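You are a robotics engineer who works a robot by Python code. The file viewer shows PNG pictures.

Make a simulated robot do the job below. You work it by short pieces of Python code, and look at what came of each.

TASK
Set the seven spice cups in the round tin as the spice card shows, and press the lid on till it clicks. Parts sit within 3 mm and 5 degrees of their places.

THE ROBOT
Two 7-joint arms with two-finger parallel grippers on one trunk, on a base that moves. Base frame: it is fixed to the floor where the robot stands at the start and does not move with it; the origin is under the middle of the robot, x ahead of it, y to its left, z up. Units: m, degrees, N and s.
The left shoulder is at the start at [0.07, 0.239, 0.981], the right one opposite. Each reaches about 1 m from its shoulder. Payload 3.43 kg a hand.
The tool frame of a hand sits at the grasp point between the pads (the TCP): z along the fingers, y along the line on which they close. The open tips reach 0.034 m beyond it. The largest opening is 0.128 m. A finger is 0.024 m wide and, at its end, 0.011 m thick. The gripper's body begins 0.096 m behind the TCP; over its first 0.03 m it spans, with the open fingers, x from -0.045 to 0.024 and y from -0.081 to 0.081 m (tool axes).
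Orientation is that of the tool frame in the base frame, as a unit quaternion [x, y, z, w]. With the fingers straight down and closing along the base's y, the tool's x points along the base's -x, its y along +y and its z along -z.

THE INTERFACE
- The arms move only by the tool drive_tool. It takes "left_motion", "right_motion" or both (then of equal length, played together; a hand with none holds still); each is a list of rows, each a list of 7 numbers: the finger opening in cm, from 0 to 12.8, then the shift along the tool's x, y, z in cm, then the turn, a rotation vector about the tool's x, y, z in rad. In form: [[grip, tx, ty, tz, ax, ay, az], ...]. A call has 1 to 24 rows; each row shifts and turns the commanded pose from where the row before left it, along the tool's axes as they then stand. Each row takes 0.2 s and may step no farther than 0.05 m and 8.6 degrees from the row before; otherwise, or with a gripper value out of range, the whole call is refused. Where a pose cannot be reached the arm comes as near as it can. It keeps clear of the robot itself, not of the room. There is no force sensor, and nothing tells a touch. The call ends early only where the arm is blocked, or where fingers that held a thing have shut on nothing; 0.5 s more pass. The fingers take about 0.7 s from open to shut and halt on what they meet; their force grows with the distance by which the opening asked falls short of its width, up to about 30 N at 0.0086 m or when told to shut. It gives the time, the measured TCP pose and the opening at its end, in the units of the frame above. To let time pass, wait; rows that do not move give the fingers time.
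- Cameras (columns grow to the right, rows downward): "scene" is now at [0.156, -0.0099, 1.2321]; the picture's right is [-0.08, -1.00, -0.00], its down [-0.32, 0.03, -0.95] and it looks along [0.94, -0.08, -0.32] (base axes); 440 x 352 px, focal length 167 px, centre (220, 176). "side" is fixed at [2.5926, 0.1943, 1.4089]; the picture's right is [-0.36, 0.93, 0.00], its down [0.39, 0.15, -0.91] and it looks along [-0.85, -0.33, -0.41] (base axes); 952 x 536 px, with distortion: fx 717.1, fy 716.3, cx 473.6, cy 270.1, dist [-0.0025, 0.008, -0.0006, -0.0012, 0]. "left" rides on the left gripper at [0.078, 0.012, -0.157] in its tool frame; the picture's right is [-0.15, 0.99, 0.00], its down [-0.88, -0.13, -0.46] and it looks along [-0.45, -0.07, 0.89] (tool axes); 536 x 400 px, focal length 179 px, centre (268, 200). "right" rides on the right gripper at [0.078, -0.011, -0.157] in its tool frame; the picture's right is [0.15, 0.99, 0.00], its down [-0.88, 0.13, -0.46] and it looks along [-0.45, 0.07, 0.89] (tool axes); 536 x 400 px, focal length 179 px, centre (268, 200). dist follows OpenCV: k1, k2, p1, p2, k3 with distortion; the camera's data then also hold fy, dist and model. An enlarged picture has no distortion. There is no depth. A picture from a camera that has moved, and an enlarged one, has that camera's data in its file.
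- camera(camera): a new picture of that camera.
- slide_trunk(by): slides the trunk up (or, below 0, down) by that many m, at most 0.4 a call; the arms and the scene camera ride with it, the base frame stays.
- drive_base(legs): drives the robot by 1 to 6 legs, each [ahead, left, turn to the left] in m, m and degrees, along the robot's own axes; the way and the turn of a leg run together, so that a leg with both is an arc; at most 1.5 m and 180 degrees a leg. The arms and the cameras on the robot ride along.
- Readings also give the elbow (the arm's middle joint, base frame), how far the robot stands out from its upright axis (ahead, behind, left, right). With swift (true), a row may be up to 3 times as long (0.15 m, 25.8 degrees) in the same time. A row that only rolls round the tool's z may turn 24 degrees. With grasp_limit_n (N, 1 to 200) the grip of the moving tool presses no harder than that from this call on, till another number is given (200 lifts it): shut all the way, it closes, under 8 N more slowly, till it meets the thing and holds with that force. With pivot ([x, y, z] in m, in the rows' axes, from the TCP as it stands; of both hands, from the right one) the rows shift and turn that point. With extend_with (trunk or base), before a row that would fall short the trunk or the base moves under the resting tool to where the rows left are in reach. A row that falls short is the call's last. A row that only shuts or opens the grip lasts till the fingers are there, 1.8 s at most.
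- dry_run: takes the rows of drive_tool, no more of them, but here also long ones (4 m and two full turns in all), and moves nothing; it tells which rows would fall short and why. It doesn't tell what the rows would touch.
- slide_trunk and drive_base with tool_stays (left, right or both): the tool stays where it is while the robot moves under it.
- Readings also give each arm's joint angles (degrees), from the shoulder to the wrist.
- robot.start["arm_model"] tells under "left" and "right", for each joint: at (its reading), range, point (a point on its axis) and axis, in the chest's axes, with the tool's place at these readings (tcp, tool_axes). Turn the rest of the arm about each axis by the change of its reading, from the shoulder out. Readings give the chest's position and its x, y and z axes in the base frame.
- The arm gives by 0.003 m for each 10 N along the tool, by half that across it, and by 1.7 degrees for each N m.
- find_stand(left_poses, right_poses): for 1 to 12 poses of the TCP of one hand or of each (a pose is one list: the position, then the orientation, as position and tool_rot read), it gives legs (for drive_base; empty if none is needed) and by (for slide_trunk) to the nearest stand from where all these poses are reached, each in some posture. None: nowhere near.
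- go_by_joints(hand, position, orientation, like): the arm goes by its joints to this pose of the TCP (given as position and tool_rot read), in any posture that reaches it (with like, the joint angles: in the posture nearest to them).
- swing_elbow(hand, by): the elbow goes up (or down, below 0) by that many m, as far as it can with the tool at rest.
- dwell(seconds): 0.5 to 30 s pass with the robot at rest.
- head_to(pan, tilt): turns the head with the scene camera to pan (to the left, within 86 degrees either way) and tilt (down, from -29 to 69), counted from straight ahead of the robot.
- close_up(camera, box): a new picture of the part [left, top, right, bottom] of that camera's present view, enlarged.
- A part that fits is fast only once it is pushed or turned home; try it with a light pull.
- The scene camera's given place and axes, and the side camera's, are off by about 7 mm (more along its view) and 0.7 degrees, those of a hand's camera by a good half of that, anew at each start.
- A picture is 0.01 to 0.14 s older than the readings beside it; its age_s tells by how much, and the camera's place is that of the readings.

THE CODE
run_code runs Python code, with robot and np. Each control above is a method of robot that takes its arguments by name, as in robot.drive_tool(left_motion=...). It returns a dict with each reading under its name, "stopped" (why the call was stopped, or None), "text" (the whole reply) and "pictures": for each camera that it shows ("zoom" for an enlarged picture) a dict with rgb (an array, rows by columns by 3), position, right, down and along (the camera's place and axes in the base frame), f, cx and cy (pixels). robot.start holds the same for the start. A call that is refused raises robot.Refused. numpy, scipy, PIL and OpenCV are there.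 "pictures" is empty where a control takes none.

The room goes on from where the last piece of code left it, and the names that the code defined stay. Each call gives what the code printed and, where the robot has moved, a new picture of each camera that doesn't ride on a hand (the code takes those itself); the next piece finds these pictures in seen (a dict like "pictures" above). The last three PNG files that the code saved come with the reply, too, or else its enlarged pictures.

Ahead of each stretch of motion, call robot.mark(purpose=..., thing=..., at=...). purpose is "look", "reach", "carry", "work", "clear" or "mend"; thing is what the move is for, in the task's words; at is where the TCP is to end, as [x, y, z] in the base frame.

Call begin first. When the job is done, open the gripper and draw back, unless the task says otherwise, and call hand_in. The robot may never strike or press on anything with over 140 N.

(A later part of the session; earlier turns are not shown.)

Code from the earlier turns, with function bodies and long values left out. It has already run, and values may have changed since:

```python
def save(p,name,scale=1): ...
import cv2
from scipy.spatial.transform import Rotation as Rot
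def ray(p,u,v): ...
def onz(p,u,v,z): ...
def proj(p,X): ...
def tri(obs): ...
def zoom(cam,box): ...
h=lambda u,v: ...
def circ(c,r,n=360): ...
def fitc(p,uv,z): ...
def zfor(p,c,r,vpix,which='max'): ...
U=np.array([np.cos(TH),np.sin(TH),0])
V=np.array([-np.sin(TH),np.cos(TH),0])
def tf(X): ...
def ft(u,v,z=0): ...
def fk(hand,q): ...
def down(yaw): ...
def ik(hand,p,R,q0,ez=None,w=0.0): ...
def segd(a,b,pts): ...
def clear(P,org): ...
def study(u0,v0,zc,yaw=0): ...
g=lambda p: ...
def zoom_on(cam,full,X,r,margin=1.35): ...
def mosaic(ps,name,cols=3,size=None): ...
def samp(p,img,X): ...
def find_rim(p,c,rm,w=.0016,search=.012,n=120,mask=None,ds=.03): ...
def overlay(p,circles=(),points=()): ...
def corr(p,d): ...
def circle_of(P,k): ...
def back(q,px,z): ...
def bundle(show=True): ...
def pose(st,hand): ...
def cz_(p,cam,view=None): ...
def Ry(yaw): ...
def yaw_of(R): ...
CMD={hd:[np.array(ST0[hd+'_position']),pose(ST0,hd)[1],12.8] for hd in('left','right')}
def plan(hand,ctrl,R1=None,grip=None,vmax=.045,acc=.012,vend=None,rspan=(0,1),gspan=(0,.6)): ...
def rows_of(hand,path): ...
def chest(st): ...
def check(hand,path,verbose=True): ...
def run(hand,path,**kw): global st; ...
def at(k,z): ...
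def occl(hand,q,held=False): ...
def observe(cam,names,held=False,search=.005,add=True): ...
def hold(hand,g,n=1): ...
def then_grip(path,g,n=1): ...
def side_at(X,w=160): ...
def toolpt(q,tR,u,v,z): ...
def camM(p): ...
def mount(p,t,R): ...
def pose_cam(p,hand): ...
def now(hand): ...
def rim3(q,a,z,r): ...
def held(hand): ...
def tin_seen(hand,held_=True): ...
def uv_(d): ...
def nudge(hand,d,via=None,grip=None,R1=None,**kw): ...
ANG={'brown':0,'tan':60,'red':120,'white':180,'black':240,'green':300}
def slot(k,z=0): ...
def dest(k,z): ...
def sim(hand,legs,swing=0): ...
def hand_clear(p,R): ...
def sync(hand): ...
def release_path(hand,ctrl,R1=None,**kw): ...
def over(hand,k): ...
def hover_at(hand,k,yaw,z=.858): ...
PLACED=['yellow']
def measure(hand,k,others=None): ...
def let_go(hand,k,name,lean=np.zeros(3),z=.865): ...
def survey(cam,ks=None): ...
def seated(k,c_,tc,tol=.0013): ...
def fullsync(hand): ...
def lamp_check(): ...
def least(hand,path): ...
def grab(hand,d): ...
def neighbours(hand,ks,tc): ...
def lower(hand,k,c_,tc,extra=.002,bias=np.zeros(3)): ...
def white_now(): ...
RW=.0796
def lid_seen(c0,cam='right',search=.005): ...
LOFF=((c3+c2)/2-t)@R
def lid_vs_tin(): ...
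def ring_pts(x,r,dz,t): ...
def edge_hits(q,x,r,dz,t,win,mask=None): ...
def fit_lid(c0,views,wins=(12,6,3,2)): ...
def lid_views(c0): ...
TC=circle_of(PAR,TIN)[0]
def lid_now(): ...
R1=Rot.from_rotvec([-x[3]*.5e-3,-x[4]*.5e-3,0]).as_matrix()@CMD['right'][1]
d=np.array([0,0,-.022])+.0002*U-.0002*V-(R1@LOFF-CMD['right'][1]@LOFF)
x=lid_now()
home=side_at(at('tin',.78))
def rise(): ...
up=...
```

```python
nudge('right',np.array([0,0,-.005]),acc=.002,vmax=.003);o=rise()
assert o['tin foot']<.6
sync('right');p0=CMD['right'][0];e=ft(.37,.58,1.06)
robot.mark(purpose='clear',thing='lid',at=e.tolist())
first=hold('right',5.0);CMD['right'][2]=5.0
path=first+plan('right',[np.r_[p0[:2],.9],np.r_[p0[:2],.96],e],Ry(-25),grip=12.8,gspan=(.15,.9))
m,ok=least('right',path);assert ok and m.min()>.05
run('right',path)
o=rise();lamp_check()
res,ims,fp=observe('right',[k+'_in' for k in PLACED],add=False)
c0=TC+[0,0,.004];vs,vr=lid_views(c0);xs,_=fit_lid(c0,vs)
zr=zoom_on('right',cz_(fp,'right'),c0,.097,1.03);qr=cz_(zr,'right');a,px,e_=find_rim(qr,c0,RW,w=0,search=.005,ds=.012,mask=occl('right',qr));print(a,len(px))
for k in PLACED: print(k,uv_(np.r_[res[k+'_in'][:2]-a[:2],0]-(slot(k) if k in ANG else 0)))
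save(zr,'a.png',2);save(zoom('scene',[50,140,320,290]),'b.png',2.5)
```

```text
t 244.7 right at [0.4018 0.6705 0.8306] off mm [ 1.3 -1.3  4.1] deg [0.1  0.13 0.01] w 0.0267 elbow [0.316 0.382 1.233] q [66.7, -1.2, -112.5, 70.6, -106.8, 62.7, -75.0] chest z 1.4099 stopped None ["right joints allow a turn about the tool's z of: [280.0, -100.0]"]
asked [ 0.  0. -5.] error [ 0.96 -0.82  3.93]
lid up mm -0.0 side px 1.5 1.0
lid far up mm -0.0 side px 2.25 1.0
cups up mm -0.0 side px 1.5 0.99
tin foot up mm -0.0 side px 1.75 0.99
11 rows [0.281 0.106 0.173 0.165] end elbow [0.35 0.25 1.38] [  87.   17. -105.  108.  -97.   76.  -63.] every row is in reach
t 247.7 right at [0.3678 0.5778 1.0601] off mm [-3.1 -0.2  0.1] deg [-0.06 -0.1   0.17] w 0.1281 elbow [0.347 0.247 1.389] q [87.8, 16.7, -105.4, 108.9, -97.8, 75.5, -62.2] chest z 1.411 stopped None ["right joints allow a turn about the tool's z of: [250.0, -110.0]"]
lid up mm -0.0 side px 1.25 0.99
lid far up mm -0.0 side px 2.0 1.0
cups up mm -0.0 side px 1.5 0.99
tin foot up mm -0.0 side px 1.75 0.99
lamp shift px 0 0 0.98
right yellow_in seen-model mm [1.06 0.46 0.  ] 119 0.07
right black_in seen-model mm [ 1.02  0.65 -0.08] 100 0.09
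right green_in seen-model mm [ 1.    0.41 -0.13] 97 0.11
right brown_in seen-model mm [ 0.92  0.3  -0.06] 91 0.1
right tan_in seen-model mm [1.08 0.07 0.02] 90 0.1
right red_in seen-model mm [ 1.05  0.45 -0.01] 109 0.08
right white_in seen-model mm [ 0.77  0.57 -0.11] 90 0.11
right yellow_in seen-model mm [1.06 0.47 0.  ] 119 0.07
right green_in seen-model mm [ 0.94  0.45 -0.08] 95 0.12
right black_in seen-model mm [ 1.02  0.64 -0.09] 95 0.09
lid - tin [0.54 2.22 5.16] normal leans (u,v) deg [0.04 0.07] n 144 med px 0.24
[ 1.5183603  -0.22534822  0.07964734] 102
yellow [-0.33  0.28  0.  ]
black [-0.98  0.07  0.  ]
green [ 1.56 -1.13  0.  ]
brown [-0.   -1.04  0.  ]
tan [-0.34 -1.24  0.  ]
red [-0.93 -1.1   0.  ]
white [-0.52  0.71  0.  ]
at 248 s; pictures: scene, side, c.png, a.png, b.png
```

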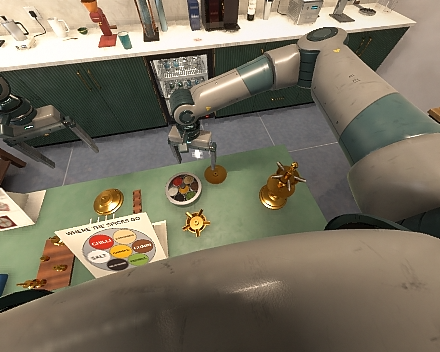

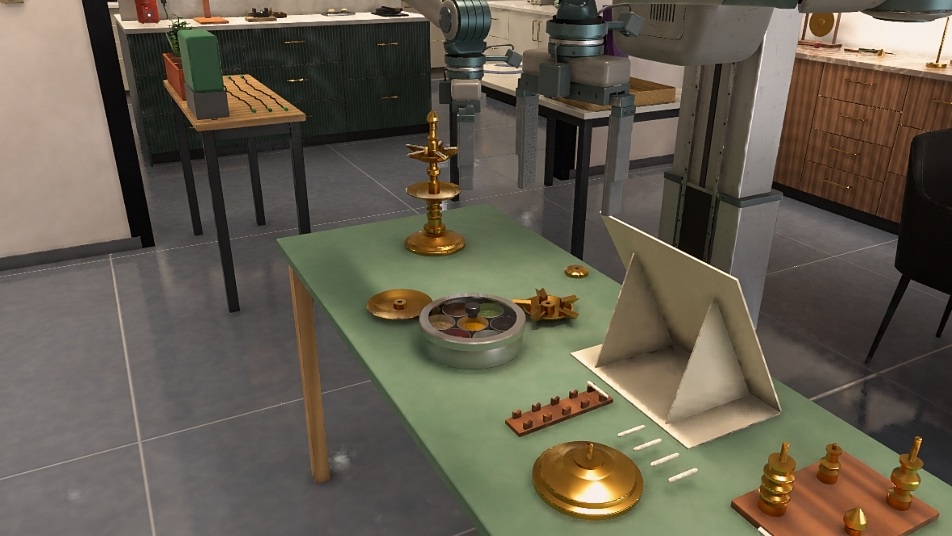

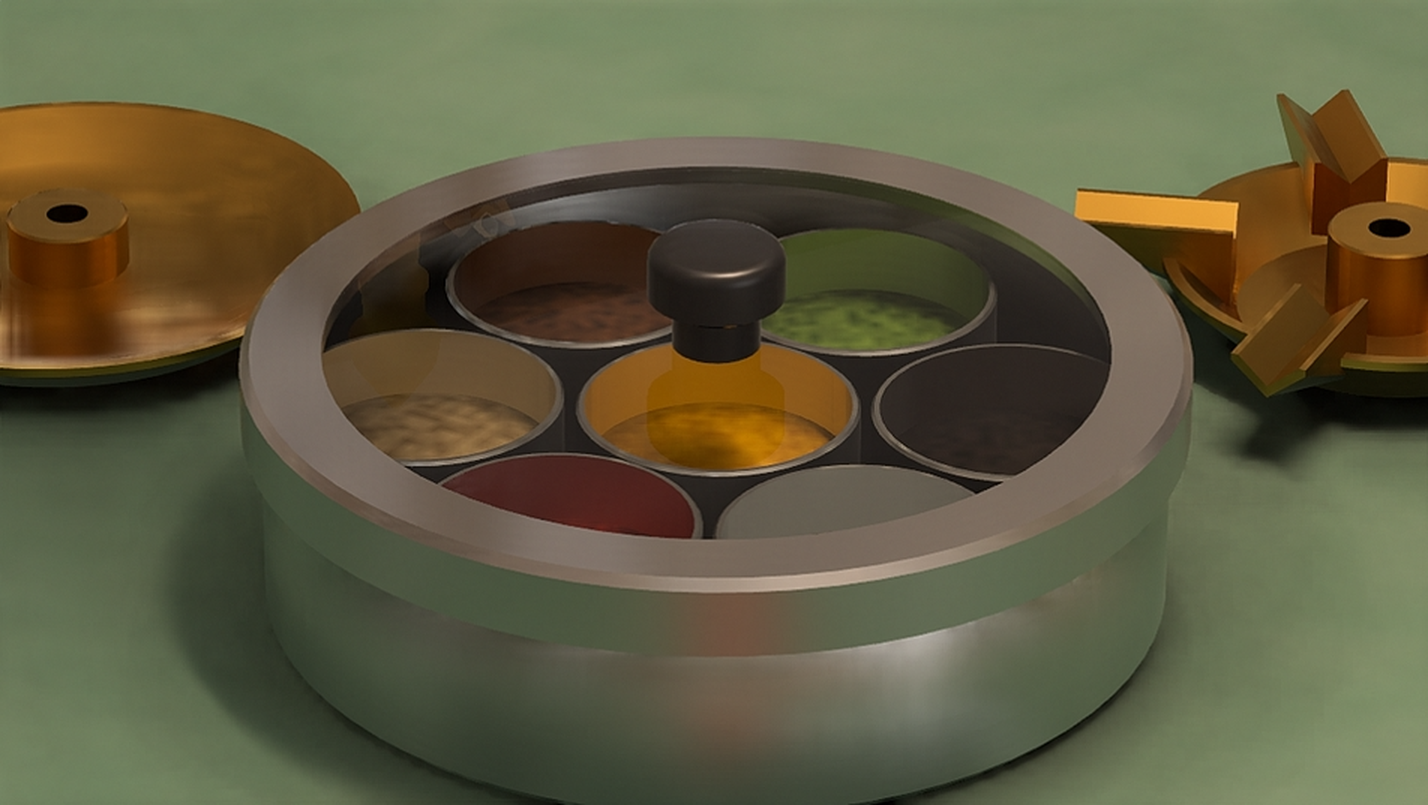

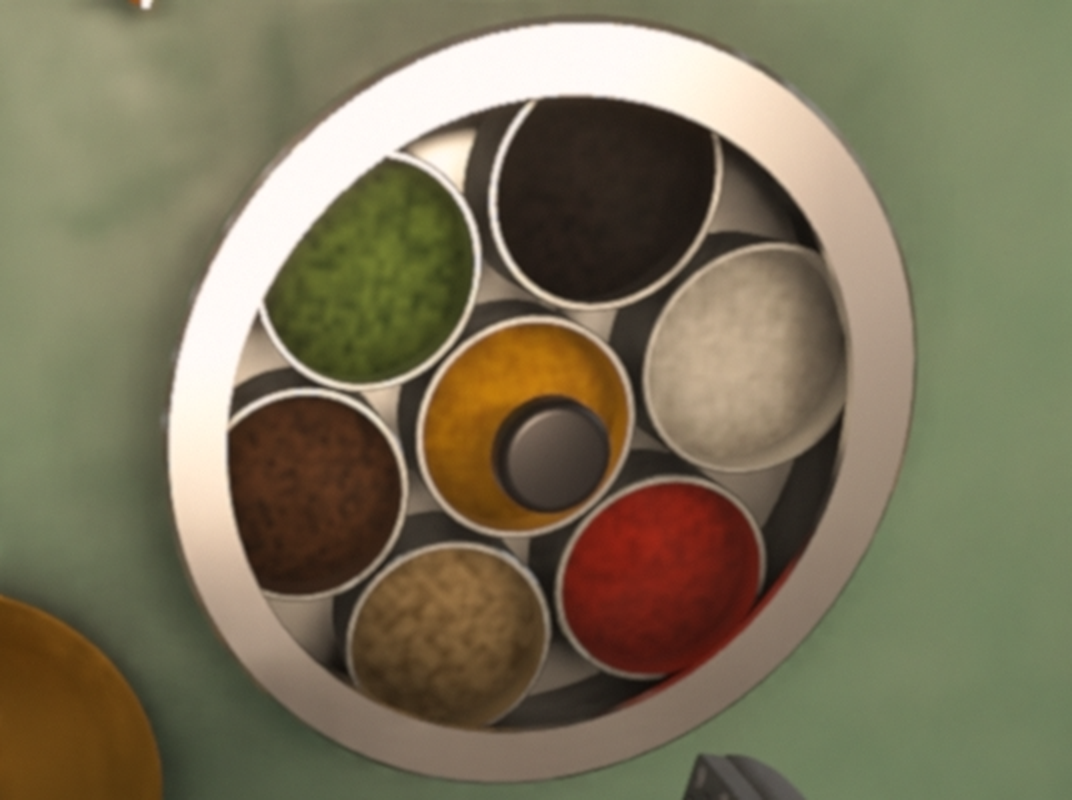

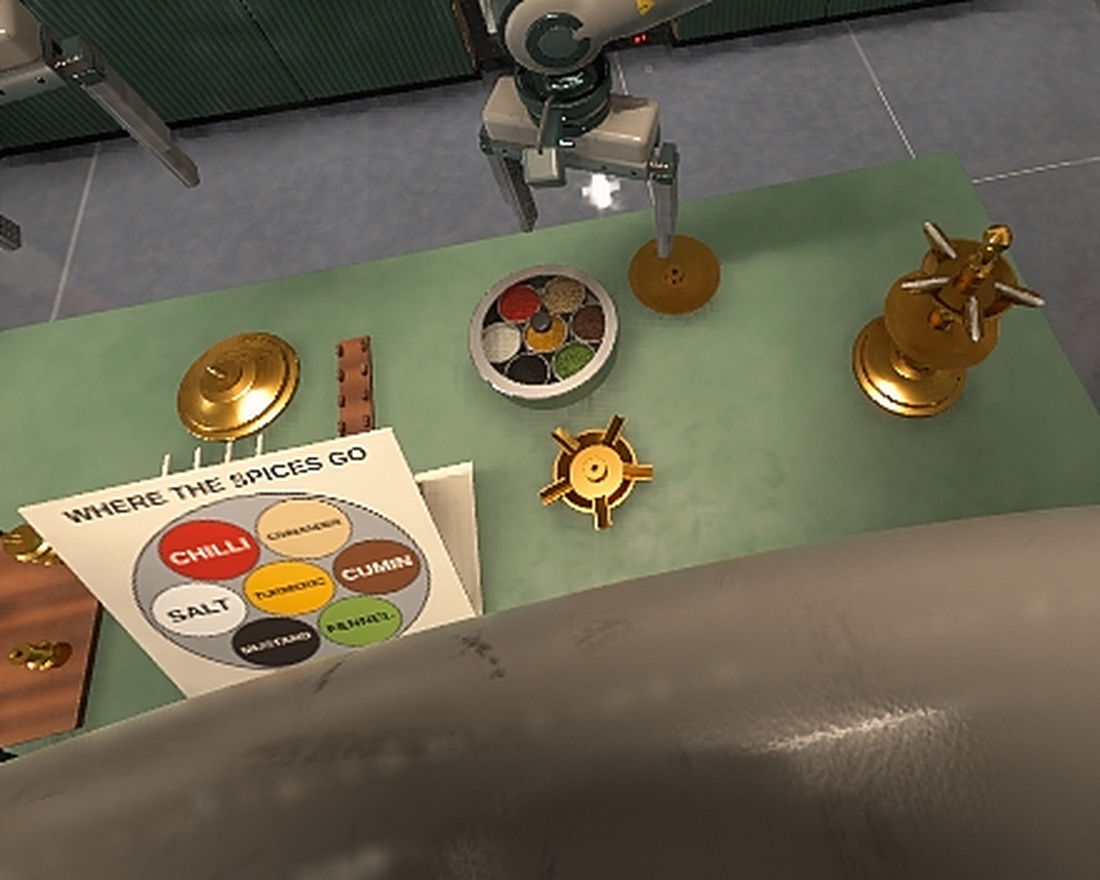

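Request:
hand_in()

```text
Handed in.
```

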